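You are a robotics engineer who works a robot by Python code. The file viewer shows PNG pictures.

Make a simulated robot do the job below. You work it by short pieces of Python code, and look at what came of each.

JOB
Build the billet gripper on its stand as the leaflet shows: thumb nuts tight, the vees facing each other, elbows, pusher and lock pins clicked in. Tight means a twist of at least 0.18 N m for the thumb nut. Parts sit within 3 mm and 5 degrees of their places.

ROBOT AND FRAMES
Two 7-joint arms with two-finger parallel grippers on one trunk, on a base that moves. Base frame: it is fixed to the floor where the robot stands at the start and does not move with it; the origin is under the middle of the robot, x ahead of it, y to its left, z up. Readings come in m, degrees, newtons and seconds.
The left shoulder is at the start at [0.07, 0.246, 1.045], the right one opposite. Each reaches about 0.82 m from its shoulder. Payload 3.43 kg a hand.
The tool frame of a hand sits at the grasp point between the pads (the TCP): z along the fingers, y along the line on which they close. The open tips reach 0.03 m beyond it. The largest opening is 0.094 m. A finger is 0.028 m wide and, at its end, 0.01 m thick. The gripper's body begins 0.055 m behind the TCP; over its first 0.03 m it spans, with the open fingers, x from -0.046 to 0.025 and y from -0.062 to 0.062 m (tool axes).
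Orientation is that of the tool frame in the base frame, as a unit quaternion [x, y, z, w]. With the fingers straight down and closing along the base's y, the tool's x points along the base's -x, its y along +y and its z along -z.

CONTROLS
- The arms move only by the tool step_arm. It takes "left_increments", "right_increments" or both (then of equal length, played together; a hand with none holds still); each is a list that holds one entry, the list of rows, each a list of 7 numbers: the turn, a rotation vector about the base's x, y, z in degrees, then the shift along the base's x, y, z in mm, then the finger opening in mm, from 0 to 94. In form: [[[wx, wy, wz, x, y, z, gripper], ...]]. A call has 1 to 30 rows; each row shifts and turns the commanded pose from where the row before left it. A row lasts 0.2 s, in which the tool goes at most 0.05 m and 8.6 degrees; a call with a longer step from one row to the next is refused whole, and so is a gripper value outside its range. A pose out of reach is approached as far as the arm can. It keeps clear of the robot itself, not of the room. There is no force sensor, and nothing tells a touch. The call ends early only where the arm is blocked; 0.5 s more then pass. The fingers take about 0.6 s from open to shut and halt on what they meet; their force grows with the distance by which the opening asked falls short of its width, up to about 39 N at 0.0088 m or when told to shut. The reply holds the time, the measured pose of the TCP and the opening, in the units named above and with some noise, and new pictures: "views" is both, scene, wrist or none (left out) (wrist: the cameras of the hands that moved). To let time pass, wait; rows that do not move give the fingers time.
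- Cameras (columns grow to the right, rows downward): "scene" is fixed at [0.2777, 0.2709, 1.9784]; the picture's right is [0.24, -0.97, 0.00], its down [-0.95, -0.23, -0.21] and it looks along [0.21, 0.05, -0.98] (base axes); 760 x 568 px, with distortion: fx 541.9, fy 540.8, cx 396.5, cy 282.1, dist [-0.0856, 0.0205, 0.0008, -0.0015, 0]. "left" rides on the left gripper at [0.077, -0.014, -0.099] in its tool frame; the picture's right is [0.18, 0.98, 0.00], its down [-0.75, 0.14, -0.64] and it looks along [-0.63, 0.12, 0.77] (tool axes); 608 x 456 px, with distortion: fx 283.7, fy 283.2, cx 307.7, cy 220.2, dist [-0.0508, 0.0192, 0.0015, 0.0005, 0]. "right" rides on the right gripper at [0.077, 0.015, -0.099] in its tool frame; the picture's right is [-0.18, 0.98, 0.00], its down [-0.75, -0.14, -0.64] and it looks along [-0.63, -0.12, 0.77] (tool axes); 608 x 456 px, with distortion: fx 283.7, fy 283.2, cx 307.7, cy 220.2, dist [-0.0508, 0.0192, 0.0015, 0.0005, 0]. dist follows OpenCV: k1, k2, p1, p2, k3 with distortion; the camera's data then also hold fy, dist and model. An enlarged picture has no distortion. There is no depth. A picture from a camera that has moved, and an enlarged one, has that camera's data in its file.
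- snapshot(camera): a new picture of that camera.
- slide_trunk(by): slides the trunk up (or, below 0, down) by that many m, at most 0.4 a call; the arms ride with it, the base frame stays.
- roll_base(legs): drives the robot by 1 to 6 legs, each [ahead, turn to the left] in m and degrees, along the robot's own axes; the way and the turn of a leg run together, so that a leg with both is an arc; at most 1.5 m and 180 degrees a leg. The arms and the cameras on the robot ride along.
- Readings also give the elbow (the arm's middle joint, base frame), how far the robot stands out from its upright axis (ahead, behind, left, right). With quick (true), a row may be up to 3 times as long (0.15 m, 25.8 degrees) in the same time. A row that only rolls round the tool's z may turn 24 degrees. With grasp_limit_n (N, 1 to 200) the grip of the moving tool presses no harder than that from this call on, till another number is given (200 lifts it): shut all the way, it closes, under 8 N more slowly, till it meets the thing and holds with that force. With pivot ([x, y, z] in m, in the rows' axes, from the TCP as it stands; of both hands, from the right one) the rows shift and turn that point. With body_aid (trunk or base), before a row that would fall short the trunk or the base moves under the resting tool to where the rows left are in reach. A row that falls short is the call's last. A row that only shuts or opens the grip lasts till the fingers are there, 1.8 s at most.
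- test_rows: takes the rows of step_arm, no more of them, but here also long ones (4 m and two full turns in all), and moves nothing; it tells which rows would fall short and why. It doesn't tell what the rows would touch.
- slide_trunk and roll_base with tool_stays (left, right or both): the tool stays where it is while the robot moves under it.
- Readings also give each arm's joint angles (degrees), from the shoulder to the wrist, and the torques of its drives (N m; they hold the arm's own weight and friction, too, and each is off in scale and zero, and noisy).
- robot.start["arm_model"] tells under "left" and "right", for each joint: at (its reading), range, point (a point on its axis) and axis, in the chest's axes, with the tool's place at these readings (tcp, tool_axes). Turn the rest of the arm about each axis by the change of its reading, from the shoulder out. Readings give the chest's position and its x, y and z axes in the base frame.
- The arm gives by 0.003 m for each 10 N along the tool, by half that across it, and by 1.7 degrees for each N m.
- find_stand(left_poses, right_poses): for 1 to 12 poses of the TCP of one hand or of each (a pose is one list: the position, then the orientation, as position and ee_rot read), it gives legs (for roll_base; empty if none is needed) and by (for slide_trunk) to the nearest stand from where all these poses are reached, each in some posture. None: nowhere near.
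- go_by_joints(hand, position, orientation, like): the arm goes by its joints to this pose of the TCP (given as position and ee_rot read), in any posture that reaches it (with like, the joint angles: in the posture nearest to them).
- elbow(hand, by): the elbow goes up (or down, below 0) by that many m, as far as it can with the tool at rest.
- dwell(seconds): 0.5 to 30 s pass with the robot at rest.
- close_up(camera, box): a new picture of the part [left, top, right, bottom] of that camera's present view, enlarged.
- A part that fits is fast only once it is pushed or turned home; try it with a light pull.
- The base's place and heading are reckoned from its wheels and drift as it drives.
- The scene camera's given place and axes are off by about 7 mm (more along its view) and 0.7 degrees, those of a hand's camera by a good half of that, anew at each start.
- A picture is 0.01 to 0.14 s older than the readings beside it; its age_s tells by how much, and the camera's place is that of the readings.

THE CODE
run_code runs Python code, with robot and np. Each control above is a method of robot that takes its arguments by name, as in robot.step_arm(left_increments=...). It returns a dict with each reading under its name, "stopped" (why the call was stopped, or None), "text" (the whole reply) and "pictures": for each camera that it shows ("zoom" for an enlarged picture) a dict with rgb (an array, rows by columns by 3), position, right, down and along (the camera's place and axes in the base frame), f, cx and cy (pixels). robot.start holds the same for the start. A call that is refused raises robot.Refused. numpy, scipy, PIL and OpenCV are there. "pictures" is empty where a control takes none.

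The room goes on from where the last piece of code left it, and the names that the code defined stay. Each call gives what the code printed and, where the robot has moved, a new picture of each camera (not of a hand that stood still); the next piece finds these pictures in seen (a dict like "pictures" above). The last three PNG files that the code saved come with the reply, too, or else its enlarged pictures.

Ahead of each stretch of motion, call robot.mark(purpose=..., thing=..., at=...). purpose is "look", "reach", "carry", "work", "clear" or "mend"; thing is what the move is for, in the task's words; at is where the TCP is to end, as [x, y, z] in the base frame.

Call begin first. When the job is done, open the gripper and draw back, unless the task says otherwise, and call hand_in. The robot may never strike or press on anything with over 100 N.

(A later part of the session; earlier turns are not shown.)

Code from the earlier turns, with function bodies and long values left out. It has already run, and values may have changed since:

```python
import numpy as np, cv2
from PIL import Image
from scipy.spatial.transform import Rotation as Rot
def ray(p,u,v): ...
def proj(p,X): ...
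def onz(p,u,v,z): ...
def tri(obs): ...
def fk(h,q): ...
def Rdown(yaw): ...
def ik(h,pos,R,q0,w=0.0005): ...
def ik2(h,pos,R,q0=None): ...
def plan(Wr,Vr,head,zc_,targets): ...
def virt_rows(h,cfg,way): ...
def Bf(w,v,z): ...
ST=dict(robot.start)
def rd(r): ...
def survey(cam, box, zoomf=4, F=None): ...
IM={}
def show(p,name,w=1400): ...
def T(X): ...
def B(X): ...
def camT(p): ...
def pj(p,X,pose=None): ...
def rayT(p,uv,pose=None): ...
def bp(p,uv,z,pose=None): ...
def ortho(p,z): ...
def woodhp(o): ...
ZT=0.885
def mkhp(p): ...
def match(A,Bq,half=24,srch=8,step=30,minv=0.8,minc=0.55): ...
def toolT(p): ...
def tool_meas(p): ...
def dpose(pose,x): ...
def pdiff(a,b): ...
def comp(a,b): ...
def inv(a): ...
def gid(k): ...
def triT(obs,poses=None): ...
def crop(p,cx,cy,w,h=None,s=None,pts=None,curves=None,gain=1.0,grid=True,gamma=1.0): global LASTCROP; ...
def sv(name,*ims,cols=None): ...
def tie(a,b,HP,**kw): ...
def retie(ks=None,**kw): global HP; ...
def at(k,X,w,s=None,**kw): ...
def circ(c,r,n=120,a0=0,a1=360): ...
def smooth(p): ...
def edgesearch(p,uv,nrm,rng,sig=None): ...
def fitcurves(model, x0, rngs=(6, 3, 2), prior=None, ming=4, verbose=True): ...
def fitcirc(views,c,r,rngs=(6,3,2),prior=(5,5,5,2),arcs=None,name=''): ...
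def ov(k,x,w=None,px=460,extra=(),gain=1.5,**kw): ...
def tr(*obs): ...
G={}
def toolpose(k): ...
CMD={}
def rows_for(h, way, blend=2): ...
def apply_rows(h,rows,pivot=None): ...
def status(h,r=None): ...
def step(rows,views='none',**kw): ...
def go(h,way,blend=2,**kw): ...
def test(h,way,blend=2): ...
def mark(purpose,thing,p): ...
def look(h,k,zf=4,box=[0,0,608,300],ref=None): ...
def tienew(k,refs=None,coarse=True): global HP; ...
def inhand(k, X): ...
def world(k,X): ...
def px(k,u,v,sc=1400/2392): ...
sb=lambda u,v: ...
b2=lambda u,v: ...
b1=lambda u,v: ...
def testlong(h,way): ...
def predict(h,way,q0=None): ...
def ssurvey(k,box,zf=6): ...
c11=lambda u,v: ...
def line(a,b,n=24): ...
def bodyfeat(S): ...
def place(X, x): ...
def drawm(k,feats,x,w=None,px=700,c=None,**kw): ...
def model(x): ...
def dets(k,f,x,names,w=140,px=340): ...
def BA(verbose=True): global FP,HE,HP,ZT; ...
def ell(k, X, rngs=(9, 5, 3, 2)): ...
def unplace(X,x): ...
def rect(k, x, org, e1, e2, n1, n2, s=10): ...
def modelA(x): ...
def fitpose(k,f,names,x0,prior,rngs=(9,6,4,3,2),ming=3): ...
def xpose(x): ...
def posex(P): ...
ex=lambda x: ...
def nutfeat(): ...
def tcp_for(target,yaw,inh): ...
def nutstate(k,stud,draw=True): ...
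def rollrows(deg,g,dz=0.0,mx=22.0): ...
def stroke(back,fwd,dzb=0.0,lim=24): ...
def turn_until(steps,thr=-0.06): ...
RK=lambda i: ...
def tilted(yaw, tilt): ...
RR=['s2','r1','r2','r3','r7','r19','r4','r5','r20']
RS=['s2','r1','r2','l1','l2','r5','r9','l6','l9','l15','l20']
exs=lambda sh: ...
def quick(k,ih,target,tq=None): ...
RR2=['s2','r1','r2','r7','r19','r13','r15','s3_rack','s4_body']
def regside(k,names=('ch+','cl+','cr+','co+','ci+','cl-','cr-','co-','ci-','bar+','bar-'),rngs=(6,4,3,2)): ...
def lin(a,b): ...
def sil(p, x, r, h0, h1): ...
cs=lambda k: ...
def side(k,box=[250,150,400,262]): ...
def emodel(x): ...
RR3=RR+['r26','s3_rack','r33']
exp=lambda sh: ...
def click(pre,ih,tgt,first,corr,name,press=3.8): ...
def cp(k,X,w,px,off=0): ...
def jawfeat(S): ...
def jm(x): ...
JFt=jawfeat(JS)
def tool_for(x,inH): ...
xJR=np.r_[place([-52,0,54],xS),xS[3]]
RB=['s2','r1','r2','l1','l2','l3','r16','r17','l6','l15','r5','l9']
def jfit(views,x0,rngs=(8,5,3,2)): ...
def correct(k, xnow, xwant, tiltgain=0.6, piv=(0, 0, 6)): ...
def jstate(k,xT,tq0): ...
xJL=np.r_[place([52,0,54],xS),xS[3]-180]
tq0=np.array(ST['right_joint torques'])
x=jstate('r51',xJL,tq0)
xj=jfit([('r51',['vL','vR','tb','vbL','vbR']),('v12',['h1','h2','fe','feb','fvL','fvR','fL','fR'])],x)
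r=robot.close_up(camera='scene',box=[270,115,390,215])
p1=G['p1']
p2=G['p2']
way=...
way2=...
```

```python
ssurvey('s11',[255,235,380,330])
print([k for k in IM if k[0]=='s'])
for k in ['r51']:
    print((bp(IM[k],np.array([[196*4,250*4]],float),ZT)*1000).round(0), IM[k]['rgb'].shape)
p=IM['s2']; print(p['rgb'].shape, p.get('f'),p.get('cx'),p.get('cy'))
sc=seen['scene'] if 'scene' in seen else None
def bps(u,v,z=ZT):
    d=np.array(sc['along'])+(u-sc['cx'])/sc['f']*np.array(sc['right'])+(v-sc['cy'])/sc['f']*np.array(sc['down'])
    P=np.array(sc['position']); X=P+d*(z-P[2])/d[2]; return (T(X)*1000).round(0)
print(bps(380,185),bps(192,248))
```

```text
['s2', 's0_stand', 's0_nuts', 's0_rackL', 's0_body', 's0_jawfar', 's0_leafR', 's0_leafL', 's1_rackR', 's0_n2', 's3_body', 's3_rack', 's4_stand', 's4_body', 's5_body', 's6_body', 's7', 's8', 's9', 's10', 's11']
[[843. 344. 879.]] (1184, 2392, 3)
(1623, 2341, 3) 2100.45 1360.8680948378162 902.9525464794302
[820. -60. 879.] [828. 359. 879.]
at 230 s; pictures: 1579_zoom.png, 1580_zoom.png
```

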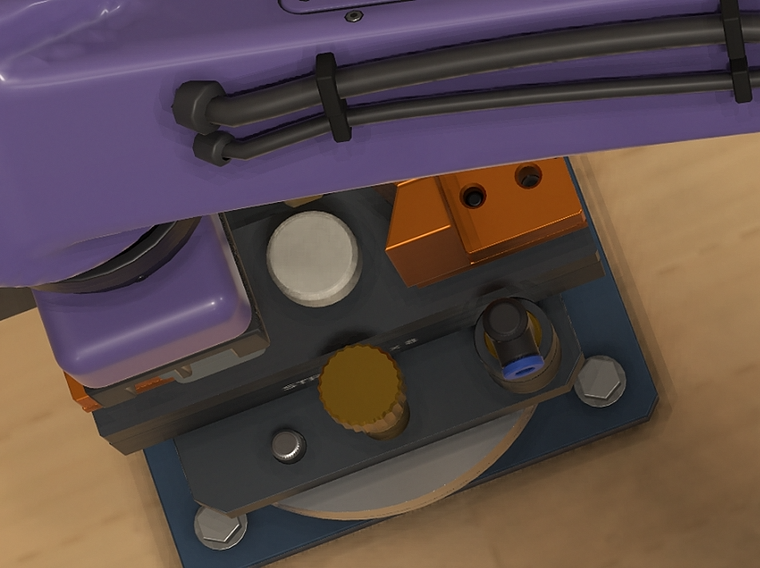

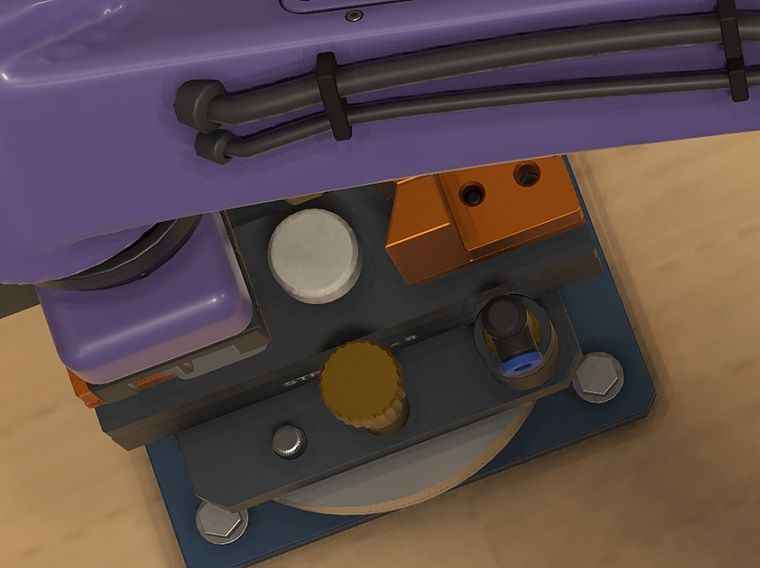

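```python
mark('clear','left vee jaw',CMD['right']['p']+[0,0,44])
step({'right':[[0,0,0,0,0,0,44]]})
mark('reach','first lock pin',[p1[0],p1[1],940])
way=[dict(d=[0,0,44],v=130),dict(p=[690,30,1099],g=36,v=220),dict(p=[p1[0],p1[1],980],g=32,yaw=89.5,v=220),dict(p=[p1[0],p1[1],940.5],v=90)]
go('right',way)
look('right','r52'); tienew('r52',refs=['s2','r1','r2','r3','r5','r19','r16','r40','r47','r33','s3_rack'])
xp=fitcirc(['r52'],p1[:3],p1[3],prior=(2,2,0.2,0.3))
sv('a.png',ov('r52',p1,w=420,px=800))
print(inhand('r52',p1[:3]).round(2),inhand('r52',xp[:3]).round(2))
```

```text
right t 230.6 cmd [ 650.9  168.3 1053.5] read-cmd [-1.7 -0.9  1.5] rot [ 0.11 -0.2  -0.22] gap 44.4 q [ 110.   -1.   78.   65.  -33. -107.   21.] tq [17.76, 2.14, 7.99, -4.44, -0.06, -0.08, 0.11] chest 1.1443 
right t 233.7 cmd [718.1 -78.4 940.5] read-cmd [ 0.4 -2.4 -0.1] rot [0.1  0.31 0.15] gap 31.7 q [100.  44.  75.  96. -54. -98.   6.] tq [16.66, -0.99, 9.52, -2.43, -0.19, 0.06, 0.13] chest 1.1445 
r52 ties [('s2', 164), ('r1', 144), ('r2', 167), ('r3', 18), ('r5', 85), ('r19', 16), ('r40', 13), ('r33', 16), ('s3_rack', 15)] sd [0.29 0.22 0.12 0.05 0.05 0.03] 
   tool [718.12 -80.75 940.17] tool-cmd [ 0.04 -2.33 -0.33] rot [0.08 0.17 0.2 ] vs readings [ 0.94 -1.61  0.04  0.33  0.16 -0.47]
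   fit [718.02 -78.92 919.6    7.36] n 64 med 0.33 inl 0.8
[-2.3  -0.01 20.58] [-1.81  0.05 20.58]
at 234 s; pictures: scene, right, a.png
```

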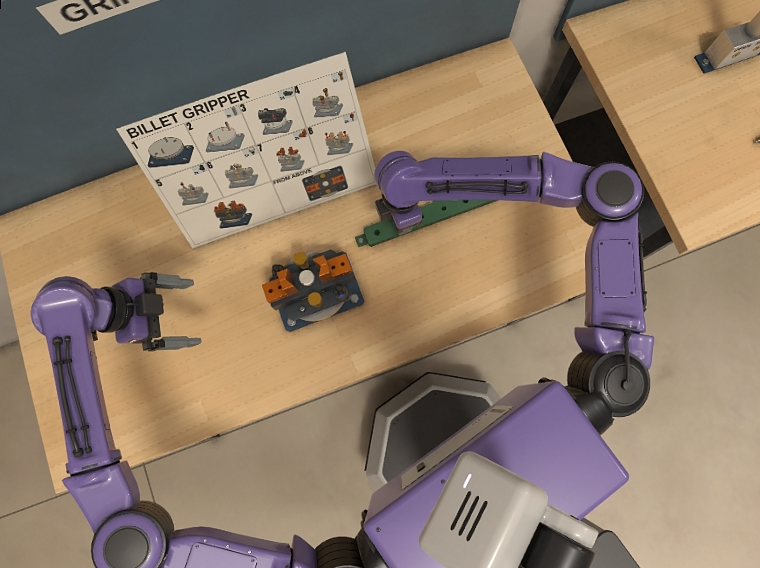

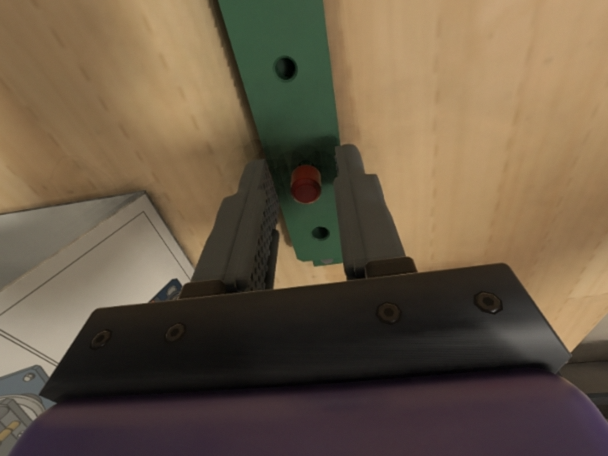

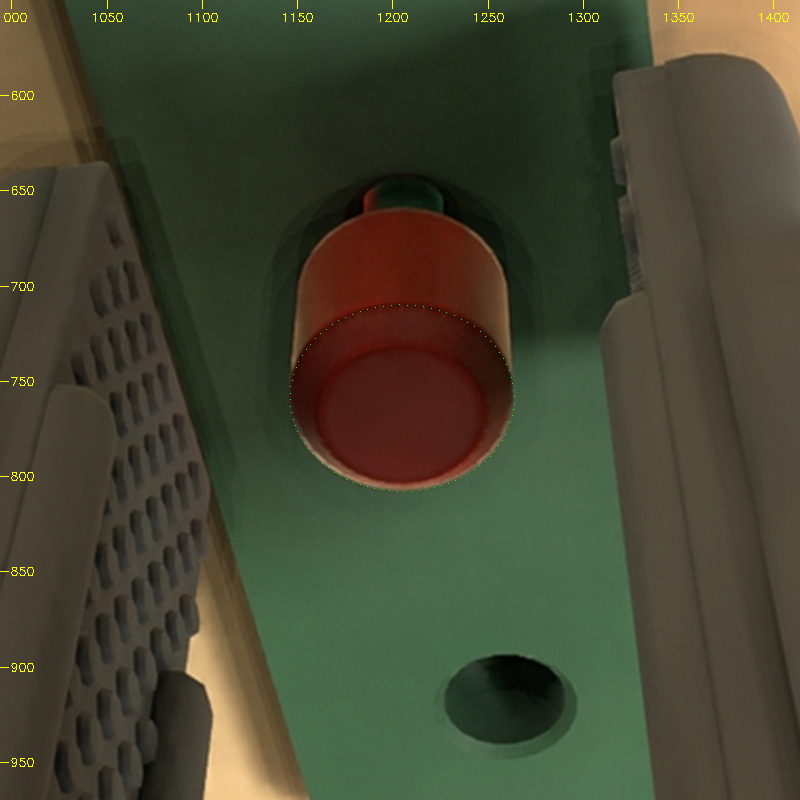

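```python
go('right',[dict(d=[0,1.2,-1.0],g=21,t=0.2)],blend=0)
step({'right':[[0,0,0,0,0,0,0]]})
RP=['s2','r1','r2','r3','r5','r19','r33','s3_rack','r52']
look('right','r53'); tienew('r53',refs=RP)
xp=fitcirc(['r53'],p1[:3],p1[3],prior=(2,2,0.05,0.3))
sv('a.png',ov('r53',xp,w=420,px=800))
print(inhand('r53',p1[:3]).round(2),inhand('r53',xp[:3]).round(2))
```

```text
right t 234.5 cmd [718.1 -77.2 939.5] read-cmd [-0.9 -0.3  0.6] rot [-0.    0.26  0.15] gap 20.9 q [100.  43.  75.  96. -54. -98.   6.] tq [16.82, -0.91, 9.67, -2.21, -0.11, 0.0, 0.14] chest 1.1445 
right t 235.1 cmd [718.1 -77.2 939.5] read-cmd [-0.9 -0.2  0.6] rot [-0.    0.26  0.15] gap 13.3 q [100.  43.  75.  96. -54. -97.   6.] tq [16.7, -0.89, 9.51, -2.42, -0.1, -0.05, 0.15] chest 1.1445 
r53 ties [('s2', 176), ('r1', 150), ('r2', 183), ('r3', 22), ('r5', 95), ('r19', 24), ('r33', 26), ('s3_rack', 11), ('r52', 168)] sd [0.24 0.18 0.11 0.04 0.04 0.03] 
   tool [717.32 -77.96 938.82] tool-cmd [-0.76 -0.74 -0.68] rot [0.05 0.16 0.19] vs readings [ 0.48 -0.78  0.07  0.67  0.36 -0.8 ]
   fit [717.97 -78.86 919.6    7.05] n 46 med 0.63 inl 0.52
[ 0.48 -0.82 19.21] [ 0.91 -0.71 19.21]
at 235 s; pictures: scene, right, a.png
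```

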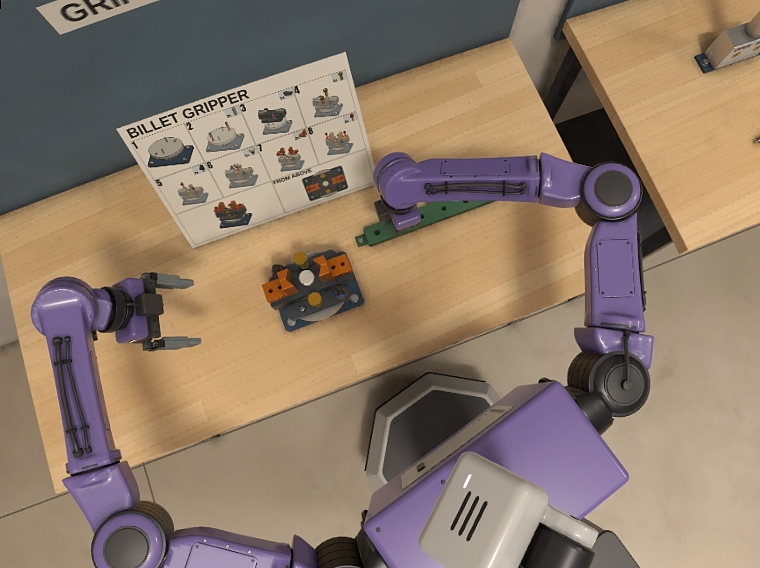

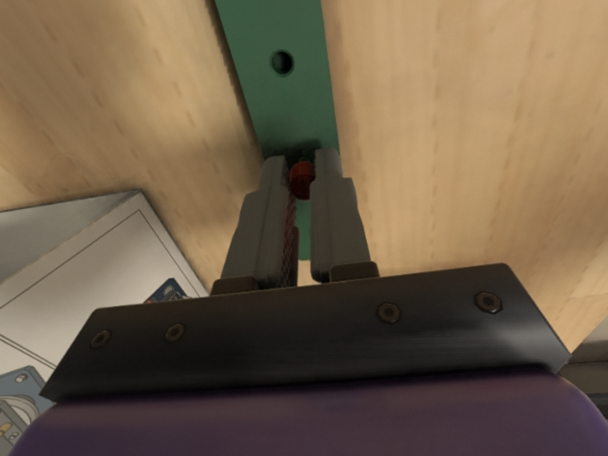

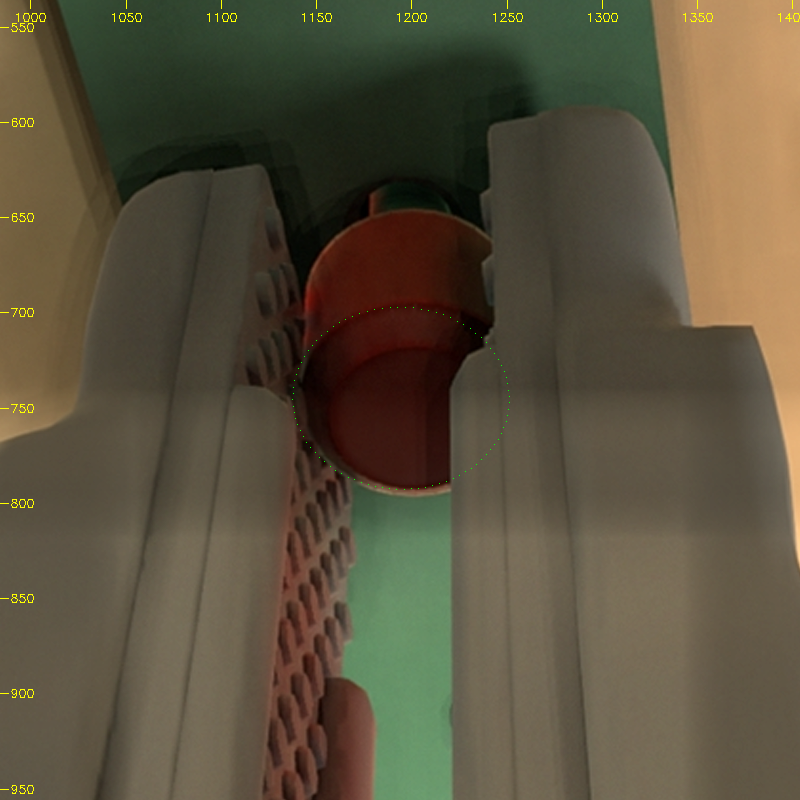

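```python
hL=place([-18,0,18],xJL); hR=place([-18,0,18],xJR); print(hL,hR)
ihp=np.array([0.7,0.0,32.3])   # underside of head in tool
tp=tcp_for(hL+[0,0,28],89.5,ihp); print(tp)
mark('carry','first lock pin',tp)
way=[dict(d=[0.3,0,22],v=60),dict(p=[700,-30,1085],v=220),dict(p=[675,50,1122],v=220),dict(p=[tp[0],tp[1],1118],v=200),dict(p=tp,v=90)]
go('right',way)
look('right','r54'); tienew('r54',refs=RB+['r40','r47'])
print((world('r54',ihp)-hL).round(2))
side('v13',box=[250,150,400,275])
sv('a.png',ov('v13',[*hL,4.16],w=520,px=850,extra=[[*world('r54',ihp),7.5]]),ov('r54',[*hL,4.16],w=330,px=850,extra=[[*world('r54',ihp),7.5]]))
```

```text
[ 651.2754  202.2273 1011.3184] [ 649.9745   62.2334 1011.3184]
[ 651.2815  202.9273 1071.6184]
right t 238.8 cmd [ 651.3  202.9 1071.6] read-cmd [ 0.3 -0.1 -0. ] rot [-0.    0.26  0.15] gap 13.3 q [ 111.  -11.   78.   50.  -28. -112.   19.] tq [17.77, 3.8, 6.5, -4.21, -0.15, 0.06, 0.17] chest 1.144 
r54 ties [('s2', 314), ('r1', 58), ('r2', 125), ('l1', 199), ('l2', 233), ('l3', 86), ('r16', 110), ('r17', 104), ('l6', 107), ('l15', 71), ('r5', 76), ('l9', 99), ('r40', 135), ('r47', 208)] sd [0.08 0.07 0.04 0.03 0.03 0.02] 
   tool [ 652.18  202.27 1071.82] tool-cmd [ 0.9  -0.66  0.2 ] rot [0.04 0.18 0.22] vs readings [ 0.04 -0.44  1.11  0.56 -0.23 -0.16]
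[ 0.8  -0.64 28.2 ]
lx ties [('s2', 459), ('r1', 123), ('r2', 226), ('l1', 153), ('l2', 187), ('r9', 162), ('l9', 155), ('l6', 181), ('l12', 144), ('r16', 138), ('l20', 499)] sd [0.05 0.06 0.04 0.03 0.02 0.02] 
   tool [ 655.16  352.5  1079.77] tool-cmd [ 0.16  2.5  -0.23] rot [-0.07  0.03 -0.09] vs readings [-1.09 -0.52 -0.72  0.12 -0.18  0.09]
   left cam moved [-0.52 -0.19 -0.15  0.39 -0.06  0.26]
at 239 s; pictures: scene, right, a.png
```

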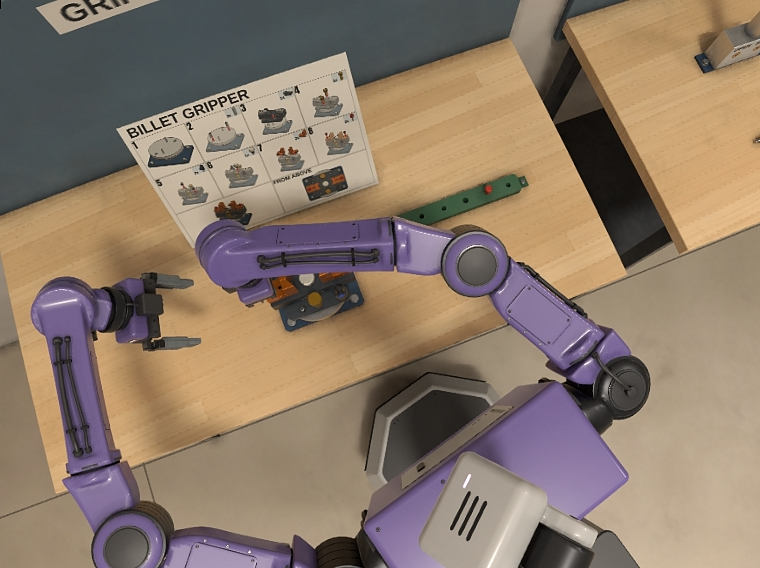

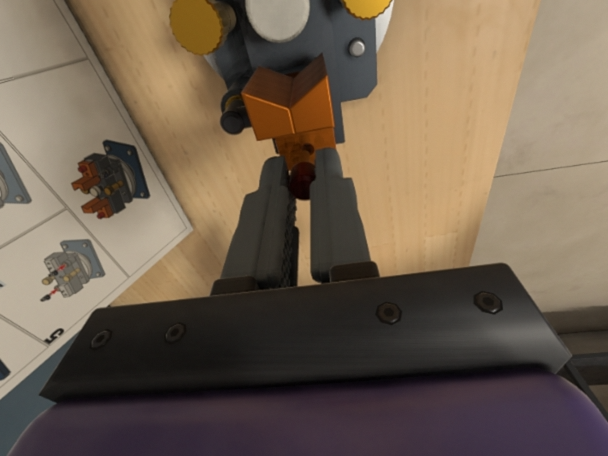

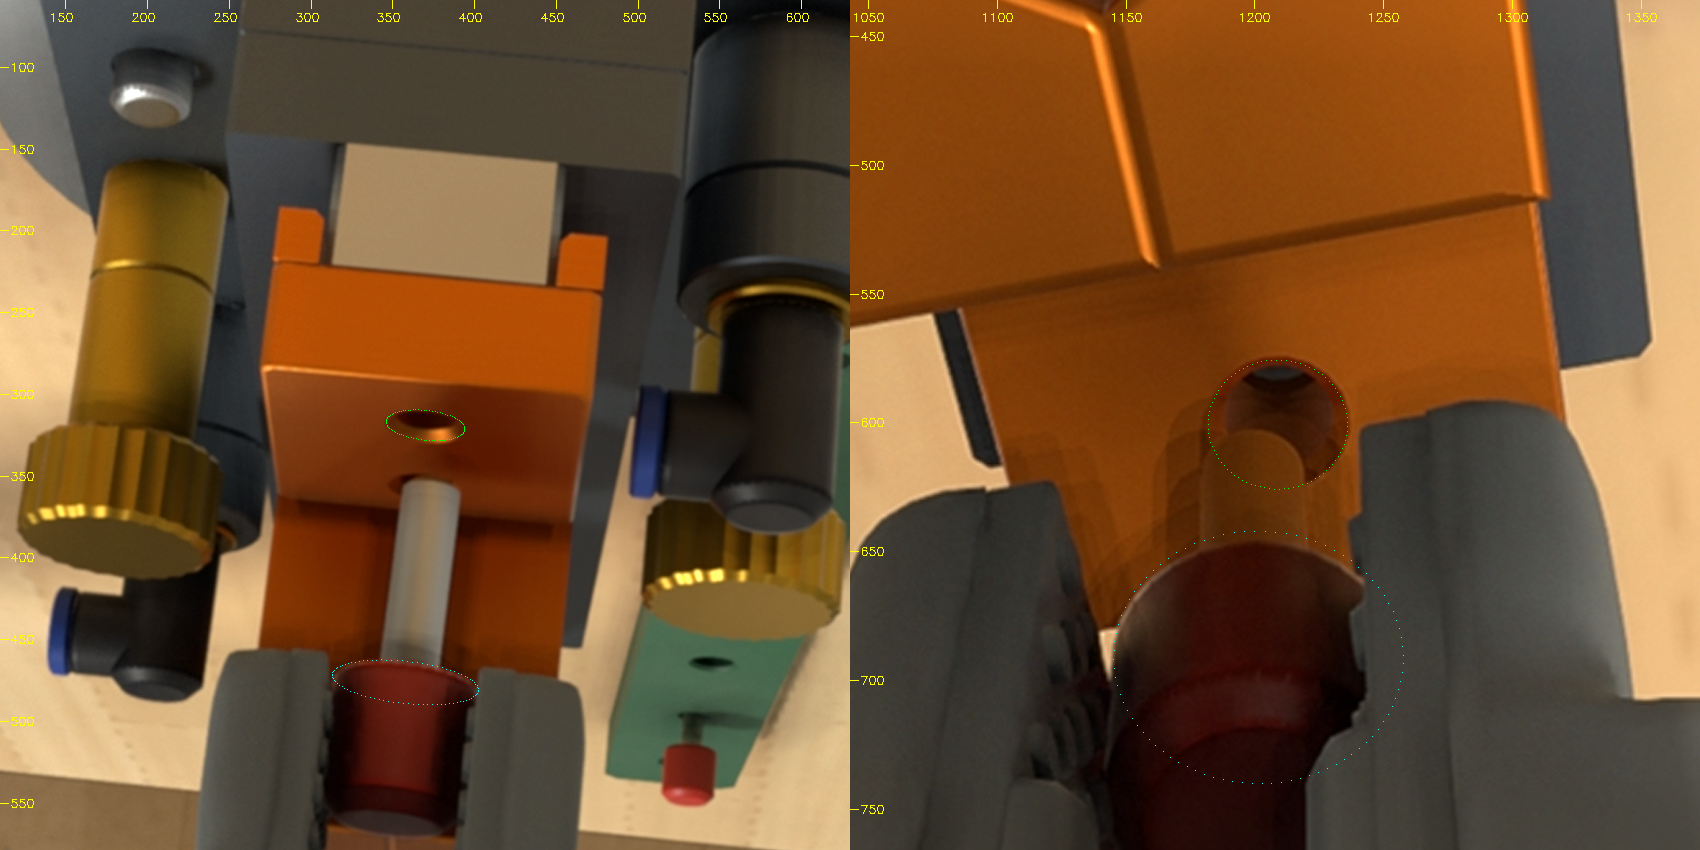

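```python
hf=fitcirc(['r54','v13'],hL,4.16,name='hole',arcs={'r54':(150,390)})
hb=world('r54',ihp)
def pinmodel(views,x,L=None):
    # x: head underside centre(3), yaw dummy, rx, ry, L
    out=[]
    xp=np.r_[x[:3],0,x[3],x[4]]
    for k in views:
        p=IM[k]; Ln=x[5] if L is None else L
        cam=p['pose'][1]*1000; az=np.degrees(np.arctan2(cam[1]-x[1],cam[0]-x[0]))
        h1=-3 if k[0]=='v' else -10.5
        for l in sil(p,xp,3.0,-Ln+1.5,h1): out.append((p,None,l*1e-3))
        out.append((p,None,place(circ([0,0,-Ln+0.6],3.0,24,az-70,az+70),xp)*1e-3))
        out.append((p,None,place(circ([0,0,0.6],7.5,30,az-45,az+45),xp)*1e-3))
        out.append((p,None,place(circ([0,0,13.1],7.5,30,az-40,az+40),xp)*1e-3))
    return out
xq=fitcurves(lambda x:pinmodel(['r54','v13'],x),[*hb,0,0,20],rngs=(9,6,4,3,2),prior=[2,2,2,2,2,4],ming=2)
def showpin(k,x,w=300,px=800,c=None):
    cs=[pj(p,X) for p,_,X in pinmodel([k],x)]; al=np.vstack(cs); cc=(al.min(0)+al.max(0))/2
    return crop(IM[k],cc[0],cc[1],w,s=px/w,curves=cs,gain=1.8,gamma=0.8)
tip=place([0,0,-xq[5]],np.r_[xq[:3],0,xq[3],xq[4]]); print('tip-hole',(tip-hf[:3]).round(2),'tip-hL',(tip-hL).round(2))
sv('a.png',showpin('v13',xq),showpin('r54',xq,200))
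```

```text
hole   fit [ 651.25  202.06 1011.45    4.25] n 105 med 0.09 inl 0.97
   fit [ 652.32  201.96 1039.52   -0.55   -0.88   21.76] n 223 med 0.23 inl 0.88
tip-hole [ 1.4  -0.31  6.31] tip-hL [ 1.38 -0.48  6.44]
at 239 s; pictures: a.png
```

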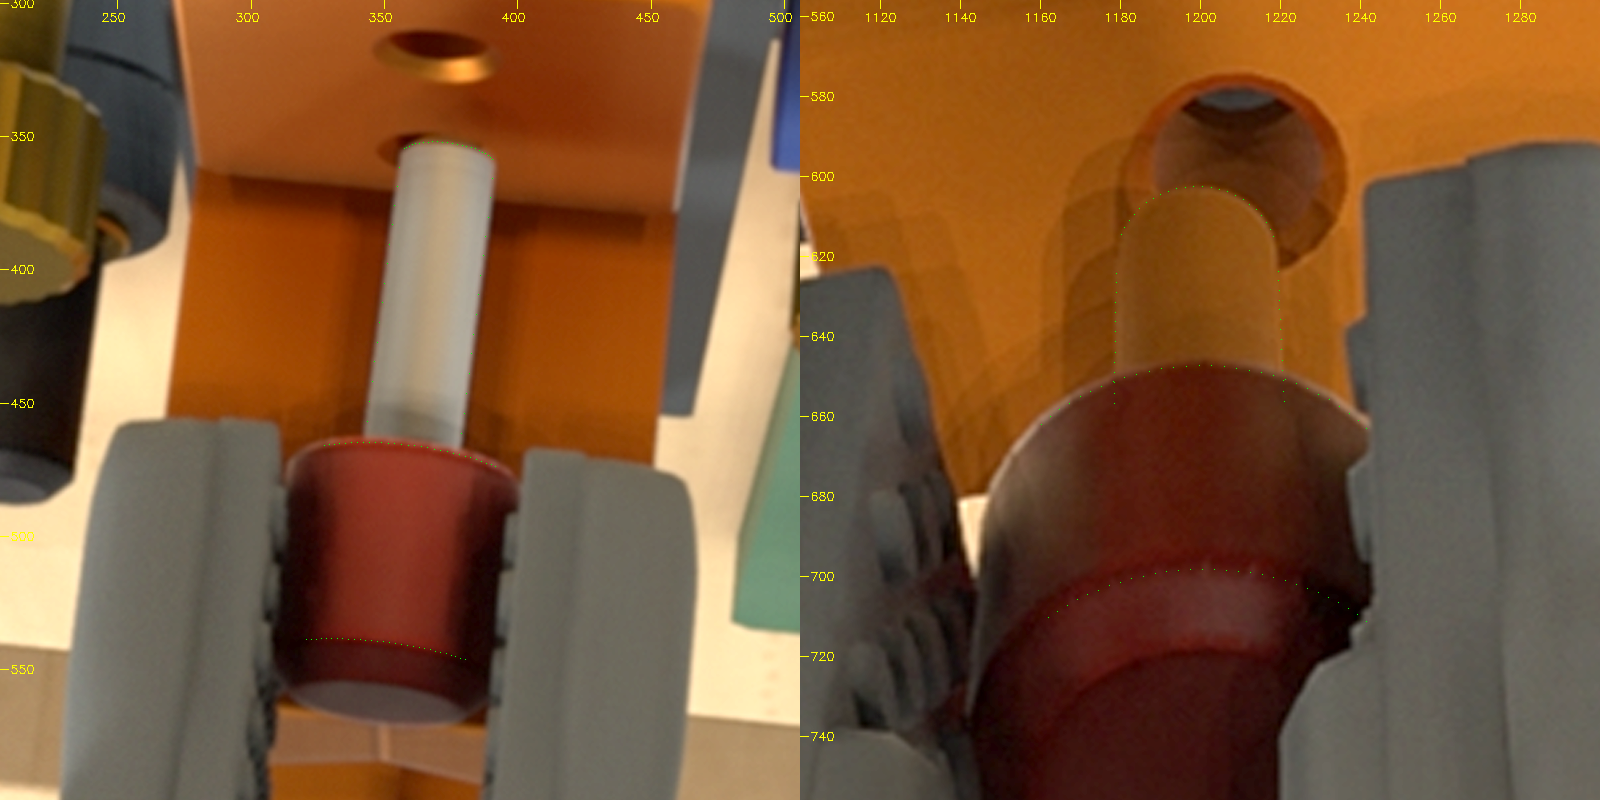

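```python
def pinfit(kr,kv,x0):
    views=[k for k in (kr,kv) if k]
    xq=fitcurves(lambda x:pinmodel(views,x,21.8),x0[:5],rngs=(6,4,3,2),prior=[1,1,1,1,1],ming=2); xq=np.r_[xq,21.8]
    return xq,place([0,0,-21.8],np.r_[xq[:3],0,xq[3],xq[4]])
ihp=inhand('r54',xq[:3]); iht=inhand('r54',tip); print(ihp.round(2),iht.round(2))
def tipmove(k,iht,want,rv=(0,0,0)):
    dR=Rot.from_rotvec(rv,degrees=True).as_matrix(); t=toolpose(k)[1]*1000
    return np.asarray(want)+dR@(t-world(k,iht))-t, dR@CMD['right']['R']
d,R=tipmove('r54',iht,hf[:3]+[0,0,1.2],(0.3,0.55,0)); print(d)
go('right',[dict(d=d,R=R,v=14)],blend=1)
look('right','r55'); tienew('r55',refs=RB+['r40','r47','r54'])
print('tip by hand',(world('r55',iht)-hf[:3]).round(2))
side('v14',box=[250,150,400,275])
xq,tip=pinfit('r55','v14',np.r_[world('r55',ihp),-0.25,-0.3]); print('tip-hole',(tip-hf[:3]).round(2))
sv('a.png',showpin('v14',xq),showpin('r55',xq,200))
```

```text
[ 0.33 -0.24 32.3 ] [ 0.55 -0.64 54.06]
[-0.8828  0.0289 -5.1065]
right t 239.8 cmd [ 650.4  203.  1066.5] read-cmd [-0.9 -1.3  0.4] rot [-0.05 -0.03 -0.01] gap 13.3 q [ 110.  -10.   78.   51.  -28. -111.   19.] tq [17.78, 3.75, 6.6, -4.2, -0.13, 0.06, 0.12] chest 1.144 
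r55 ties [('s2', 305), ('r1', 56), ('r2', 132), ('l1', 195), ('l2', 220), ('l3', 87), ('r16', 108), ('r17', 105), ('l6', 106), ('l15', 71), ('r5', 73), ('l9', 82), ('r40', 137), ('r47', 206), ('r54', 397)] sd [0.08 0.07 0.04 0.03 0.03 0.02] 
   tool [ 649.87  202.03 1066.1 ] tool-cmd [-0.53 -0.93 -0.41] rot [-0.07  0.07  0.2 ] vs readings [0.01 1.49 0.76 0.18 0.08 0.23]
tip by hand [-1.33 -0.37  0.59]
lx ties [('s2', 476), ('r1', 122), ('r2', 242), ('l1', 164), ('l2', 192), ('r9', 169), ('l9', 167), ('l6', 184), ('l12', 146), ('r16', 139), ('l20', 515)] sd [0.05 0.06 0.04 0.02 0.02 0.02] 
   tool [ 655.2   352.54 1079.71] tool-cmd [ 0.2   2.54 -0.29] rot [-0.07  0.03 -0.09] vs readings [-1.07 -0.47 -0.69 -0.61  0.32 -0.27]
   left cam moved [-0.51 -0.08 -0.15  0.44 -0.02  0.2 ]
   fit [ 649.78  201.85 1033.84   -0.34   -0.39] n 222 med 0.27 inl 0.86
tip-hole [-1.33 -0.35  0.59]
at 240 s; pictures: scene, right, a.png
```

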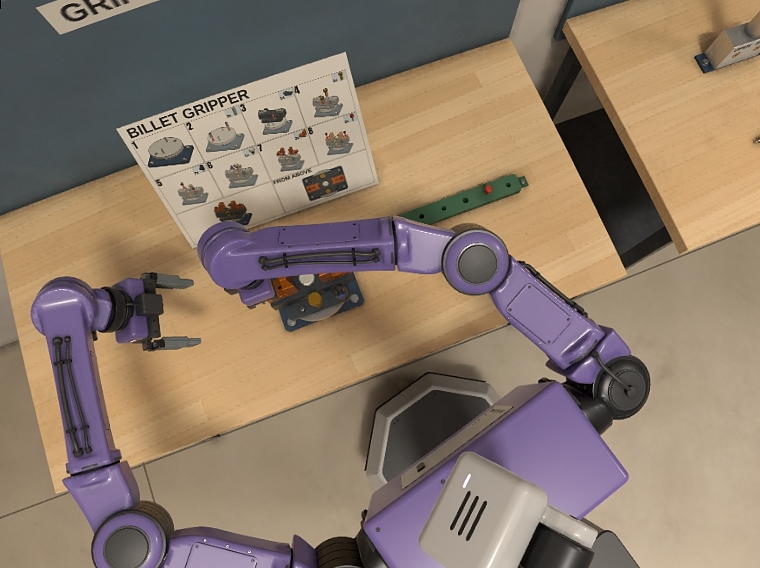

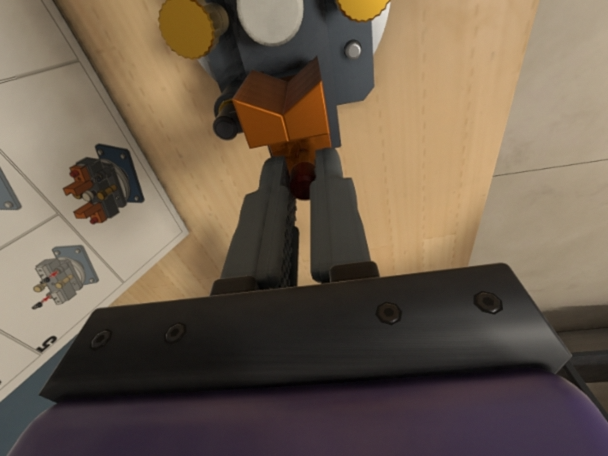

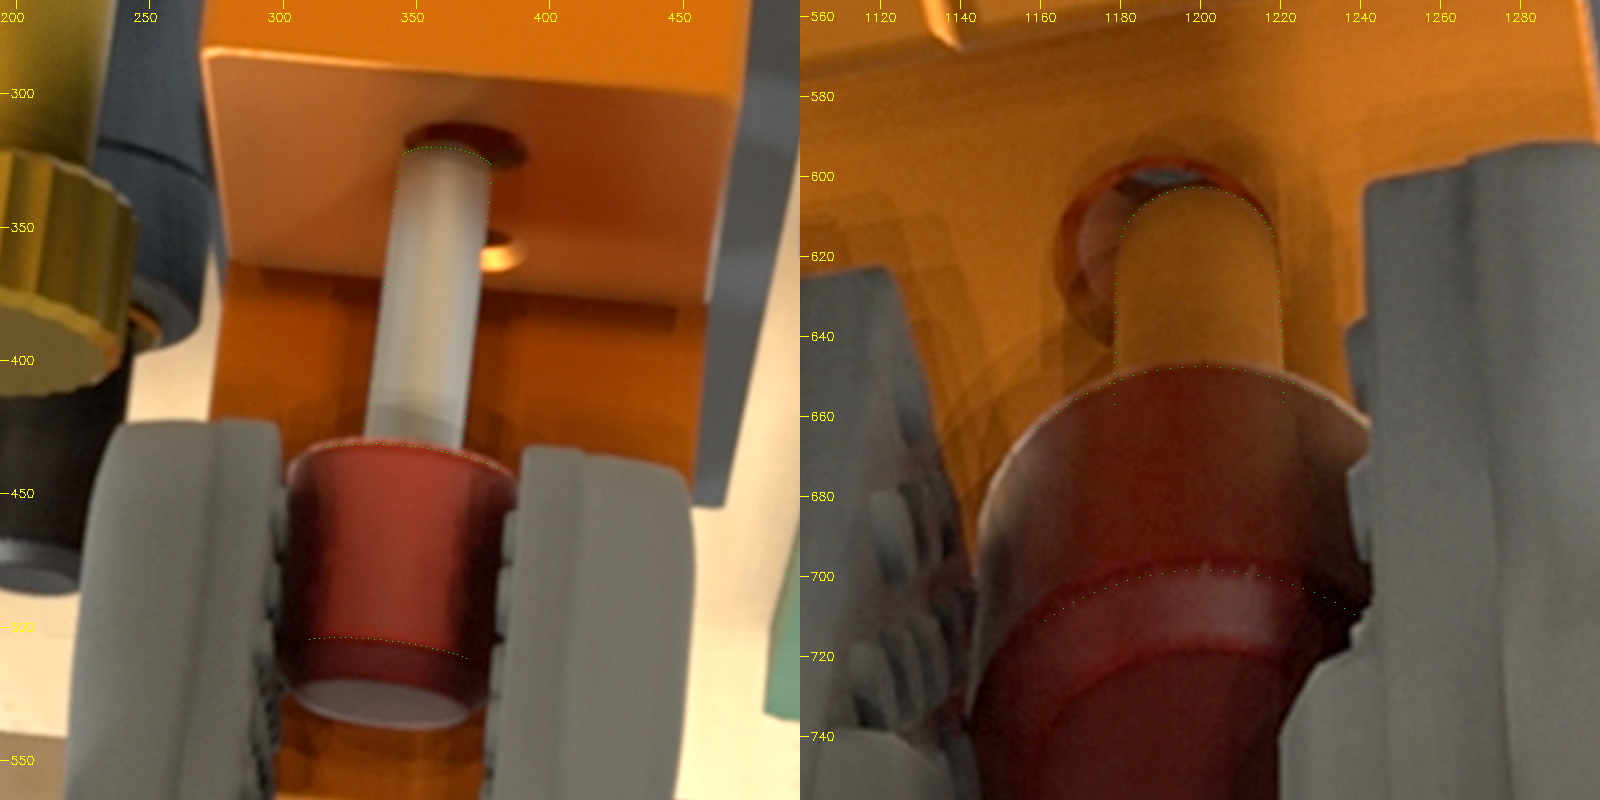

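```python
tq0=np.array(ST['right_joint torques'])
def pstate(k,h,refs):
    look('right',k); tienew(k,refs=refs); 
    print('   tip',(world(k,iht)-h).round(2),'head',(world(k,ihp)-h).round(2),(np.array(ST['right_joint torques'])-tq0).round(2))
go('right',[dict(d=[0.8,0.4,-0.4],t=0.2),dict(d=[0,0,-3.0],v=14)],blend=0)
RLk=RB+['r40','r47','r54']
pstate('r56',hf[:3],RLk)
sv('a.png',showpin('r56',np.r_[world('r56',ihp),-0.3,-0.3,21.8],200))
```

```text
right t 240.7 cmd [ 651.2  203.4 1063.1] read-cmd [ 0.1 -0.7  1.4] rot [-0.05 -0.03 -0.01] gap 13.3 q [ 110.  -11.   78.   50.  -28. -111.   19.] tq [17.94, 2.61, 6.3, -4.42, 0.04, 0.02, 0.21] chest 1.144 
r56 ties [('s2', 299), ('r1', 58), ('r2', 127), ('l1', 197), ('l2', 219), ('l3', 83), ('r16', 106), ('r17', 101), ('l6', 104), ('l15', 74), ('r5', 73), ('l9', 86), ('r40', 131), ('r47', 205), ('r54', 390)] sd [0.08 0.07 0.04 0.03 0.03 0.02] 
   tool [ 651.21  203.23 1064.16] tool-cmd [ 0.02 -0.13  1.05] rot [-0.08  0.1   0.18] vs readings [ 0.37  2.12  1.37 -0.13  0.12 -0.66]
   tip [-0.01  0.81 -1.35] head [-0.17  0.96 20.41] [ 0.16 -1.14 -0.3  -0.22  0.17 -0.04  0.09]
at 241 s; pictures: scene, a.png
```

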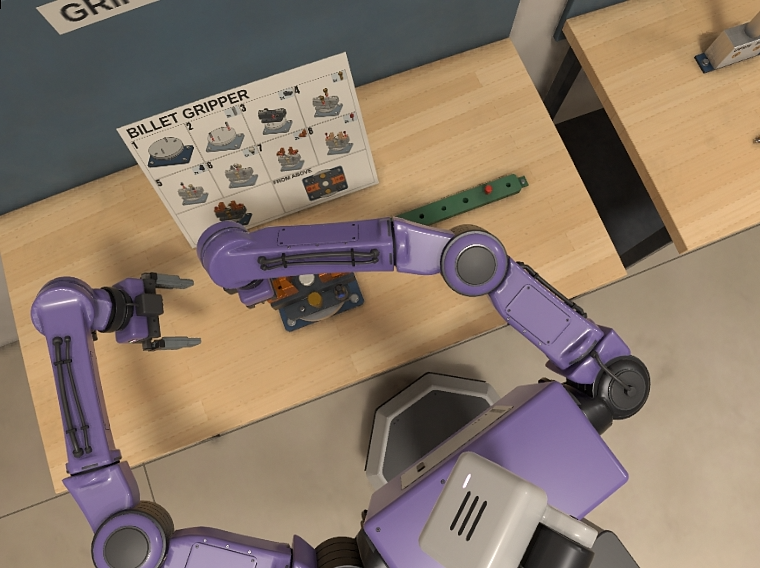

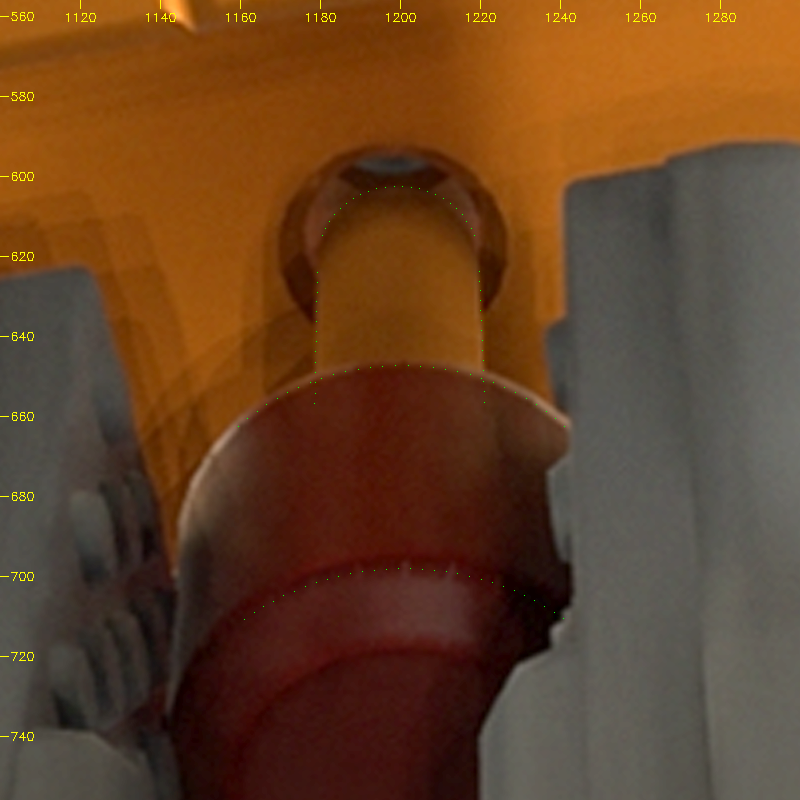

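```python
mark('work','first lock pin',CMD['right']['p']-[0,0,20])
go('right',[dict(d=[0,-0.7,-0.2],t=0.2),dict(d=[0,0,-3.5],v=18)],blend=0)
pstate('r57',hf[:3],RLk)
lag=toolpose('r57')[1][2]*1000-CMD['right']['p'][2]
if lag<2.0:
    e=(hf[:3]-world('r57',iht))*0.5
    dz=world('r57',iht)[2]-(hf[2]-15)-lag
    go('right',[dict(d=[e[0],e[1],-dz],v=24)],blend=0)
    pstate('r58',hf[:3],RLk)
```

```text
right t 241.6 cmd [ 651.2  202.7 1059.4] read-cmd [-0.   0.  -1.1] rot [-0.05 -0.03 -0.01] gap 13.3 q [ 110.  -10.   77.   51.  -28. -110.   19.] tq [17.5, 3.74, 6.12, -4.28, -0.29, 0.03, 0.11] chest 1.144 
r57 ties [('s2', 302), ('r1', 57), ('r2', 126), ('l1', 193), ('l2', 214), ('l3', 86), ('r16', 106), ('r17', 100), ('l6', 103), ('l15', 72), ('r5', 75), ('l9', 85), ('r40', 132), ('r47', 204), ('r54', 384)] sd [0.08 0.07 0.04 0.03 0.03 0.02] 
   tool [ 651.44  202.52 1059.56] tool-cmd [ 0.24 -0.14  0.15] rot [-0.11  0.15  0.19] vs readings [-0.98  2.03  1.08  0.09 -0.47  0.63]
   tip [ 0.16  0.08 -5.95] head [ 0.02  0.23 15.81] [-0.28 -0.01 -0.48 -0.08 -0.16 -0.03 -0.01]
right t 242.3 cmd [ 651.1  202.6 1050.5] read-cmd [-0.2 -0.1  1.8] rot [-0.11  0.07 -0.  ] gap 13.3 q [ 109.  -10.   77.   51.  -29. -109.   18.] tq [16.23, 2.13, 5.71, -4.27, -0.15, 0.21, 0.1] chest 1.144 
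r58 ties [('s2', 286), ('r1', 56), ('r2', 117), ('l1', 174), ('l2', 195), ('l3', 78), ('r16', 104), ('r17', 104), ('l6', 98), ('l15', 72), ('r5', 70), ('l9', 76), ('r40', 134), ('r47', 206), ('r54', 369)] sd [0.08 0.07 0.04 0.03 0.03 0.02] 
   tool [ 651.43  202.6  1051.84] tool-cmd [ 0.32 -0.02  1.32] rot [-0.16  0.14  0.14] vs readings [0.46 1.6  1.88 0.72 0.41 0.03]
   tip [  0.17   0.12 -13.68] head [0.03 0.29 8.08] [-1.55 -1.62 -0.89 -0.07 -0.02  0.15 -0.02]
at 242 s; pictures: scene, right, 1735_zoom.png, 1736_zoom.png, 1737_zoom.png
```

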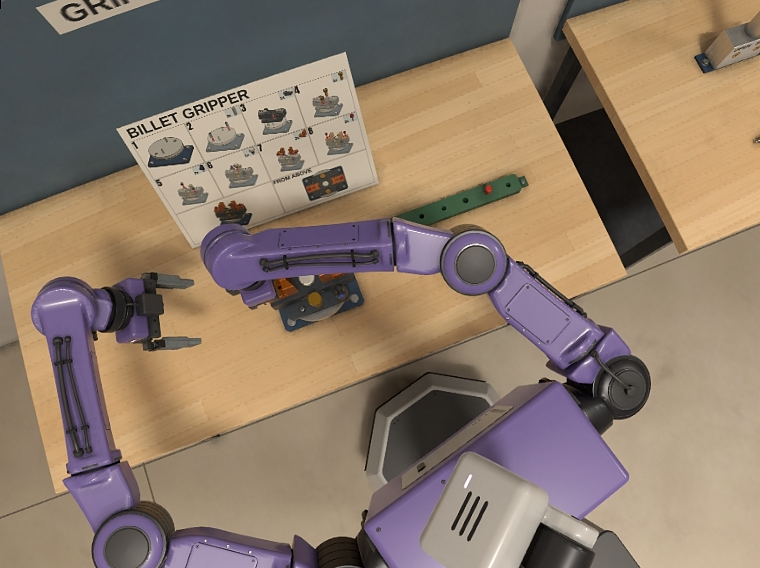

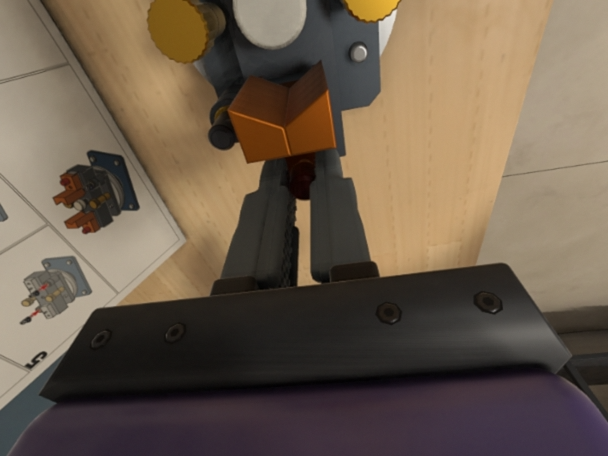

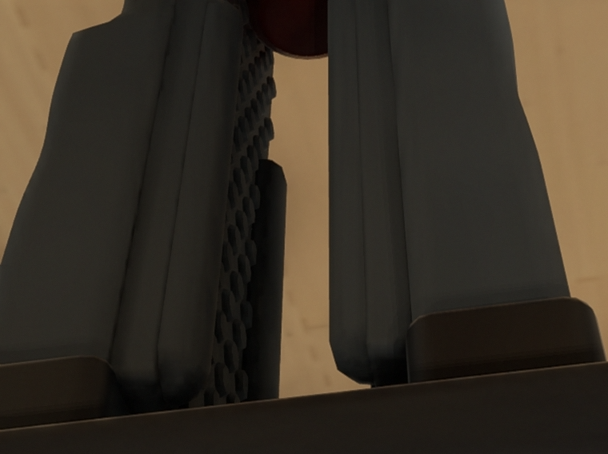

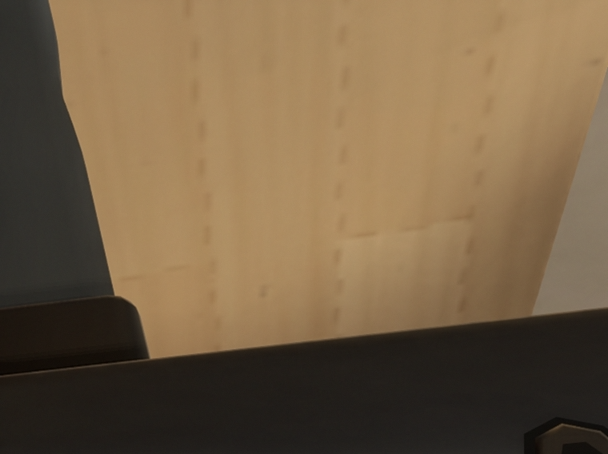

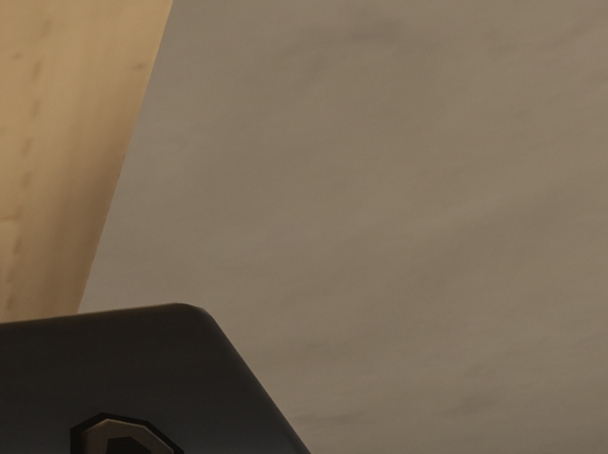

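```python
go('right',[dict(d=[-0.15,-0.1,-3.0],v=14)],blend=0)
pstate('r59',hf[:3],RLk)
side('v15',box=[250,150,400,275])
sv('a.png',ov('v15',[*hL,4.16],w=420,px=850,extra=[[*world('r59',ihp),7.5]]))
```

```text
right t 243.0 cmd [ 651.   202.5 1047.5] read-cmd [0.6 0.2 2.7] rot [ 0.1  -0.08  0.09] gap 13.3 q [ 109.  -10.   77.   52.  -30. -108.   18.] tq [14.56, 2.24, 4.73, -2.67, 0.11, -0.15, 0.18] chest 1.1441 
r59 ties [('s2', 286), ('r1', 57), ('r2', 110), ('l1', 176), ('l2', 190), ('l3', 81), ('r16', 101), ('r17', 103), ('l6', 95), ('l15', 72), ('r5', 71), ('l9', 76), ('r40', 131), ('r47', 197), ('r54', 368)] sd [0.08 0.07 0.05 0.03 0.03 0.02] 
   tool [ 651.16  202.32 1050.27] tool-cmd [ 0.19 -0.19  2.76] rot [ 0.13 -0.12  0.12] vs readings [ 0.78  0.27 -0.54 -0.46  0.01  0.12]
   tip [  0.14   0.11 -15.24] head [-0.1   0.17  6.52] [-3.22 -1.51 -1.87  1.53  0.24 -0.21  0.06]
lx ties [('s2', 375), ('r1', 83), ('r2', 184), ('l1', 145), ('l2', 167), ('r9', 144), ('l9', 120), ('l6', 173), ('l12', 128), ('r16', 130), ('l20', 417)] sd [0.07 0.07 0.05 0.03 0.02 0.03] 
   tool [ 654.58  352.41 1080.03] tool-cmd [-0.42  2.41  0.03] rot [-0.06 -0.01 -0.08] vs readings [ 0.07  1.39  1.53  0.54  0.22 -0.29]
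   left cam moved [-0.31 -0.84 -0.05 -0.23 -0.15  0.55]
at 243 s; pictures: scene, a.png
```

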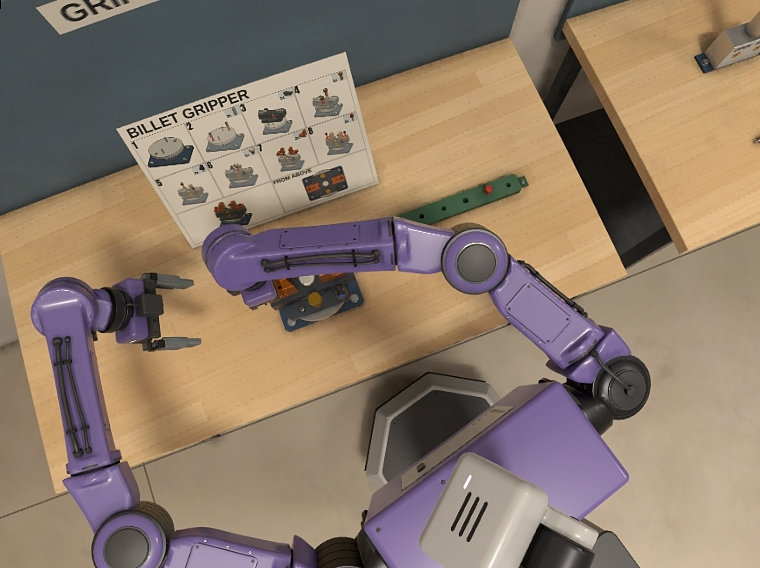

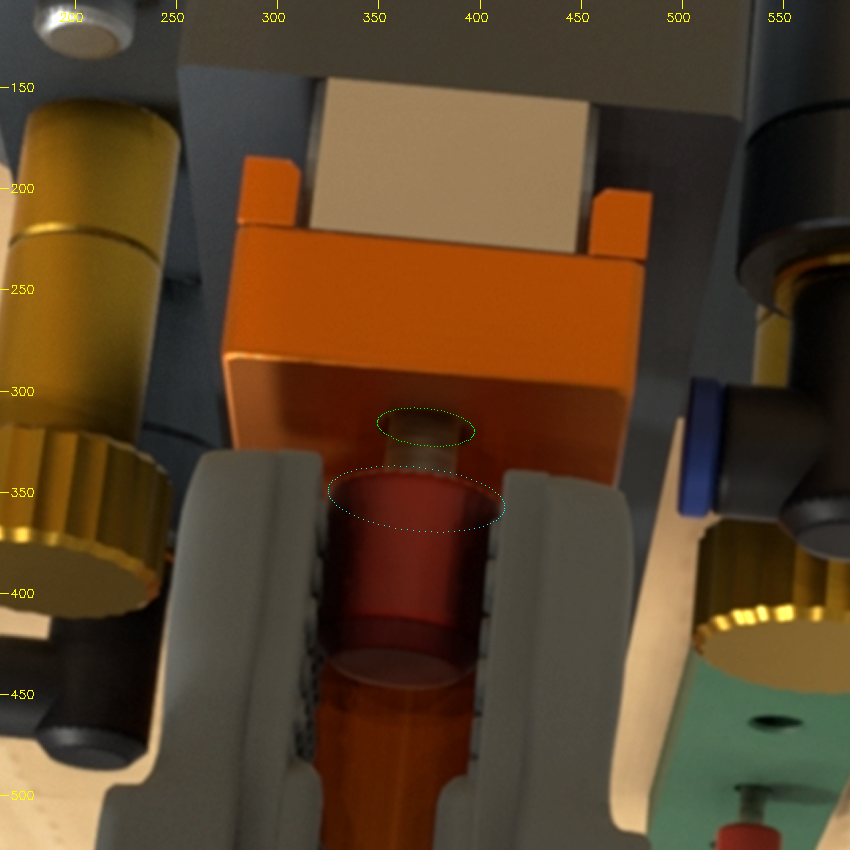

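```python
go('right',[dict(d=[0,0,-3.0],v=14)],blend=0)
pstate('r60',hf[:3],RLk)
side('v16',box=[250,150,400,275])
sv('a.png',ov('v16',[*hL,4.16],w=320,px=850,extra=[[*world('r60',ihp),7.5]],gain=2.2))
```

```text
right t 243.9 cmd [ 651.   202.5 1044.5] read-cmd [-0.  -0.9  2.7] rot [ 0.2  -0.03  0.09] gap 13.3 q [ 109.  -10.   77.   53.  -30. -107.   18.] tq [13.74, 2.16, 4.45, -2.95, 0.03, -0.29, 0.14] chest 1.1439 
r60 ties [('s2', 277), ('r1', 56), ('r2', 117), ('l1', 167), ('l2', 189), ('l3', 78), ('r16', 101), ('r17', 93), ('l6', 98), ('l15', 72), ('r5', 71), ('l9', 73), ('r40', 130), ('r47', 202), ('r54', 359)] sd [0.08 0.07 0.04 0.03 0.02 0.02] 
   tool [ 651.25  202.24 1047.16] tool-cmd [ 0.28 -0.27  2.65] rot [ 0.22 -0.07  0.08] vs readings [ 1.33  0.2  -0.75  0.93  0.45 -0.09]
   tip [  0.18   0.11 -18.35] head [-0.04  0.14  3.41] [-4.04 -1.59 -2.15  1.25  0.16 -0.35  0.02]
lx ties [('s2', 472), ('r1', 116), ('r2', 231), ('l1', 155), ('l2', 191), ('r9', 160), ('l9', 151), ('l6', 180), ('l12', 147), ('r16', 141), ('l20', 495)] sd [0.05 0.06 0.04 0.03 0.02 0.03] 
   tool [ 654.65  352.7  1079.76] tool-cmd [-0.35  2.7  -0.24] rot [-0.08  0.01 -0.08] vs readings [-0.06  1.26  0.84  0.48  0.3  -0.32]
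   left cam moved [-0.64 -0.55  0.09 -0.16  0.14  0.24]
at 244 s; pictures: scene, right, a.png
```

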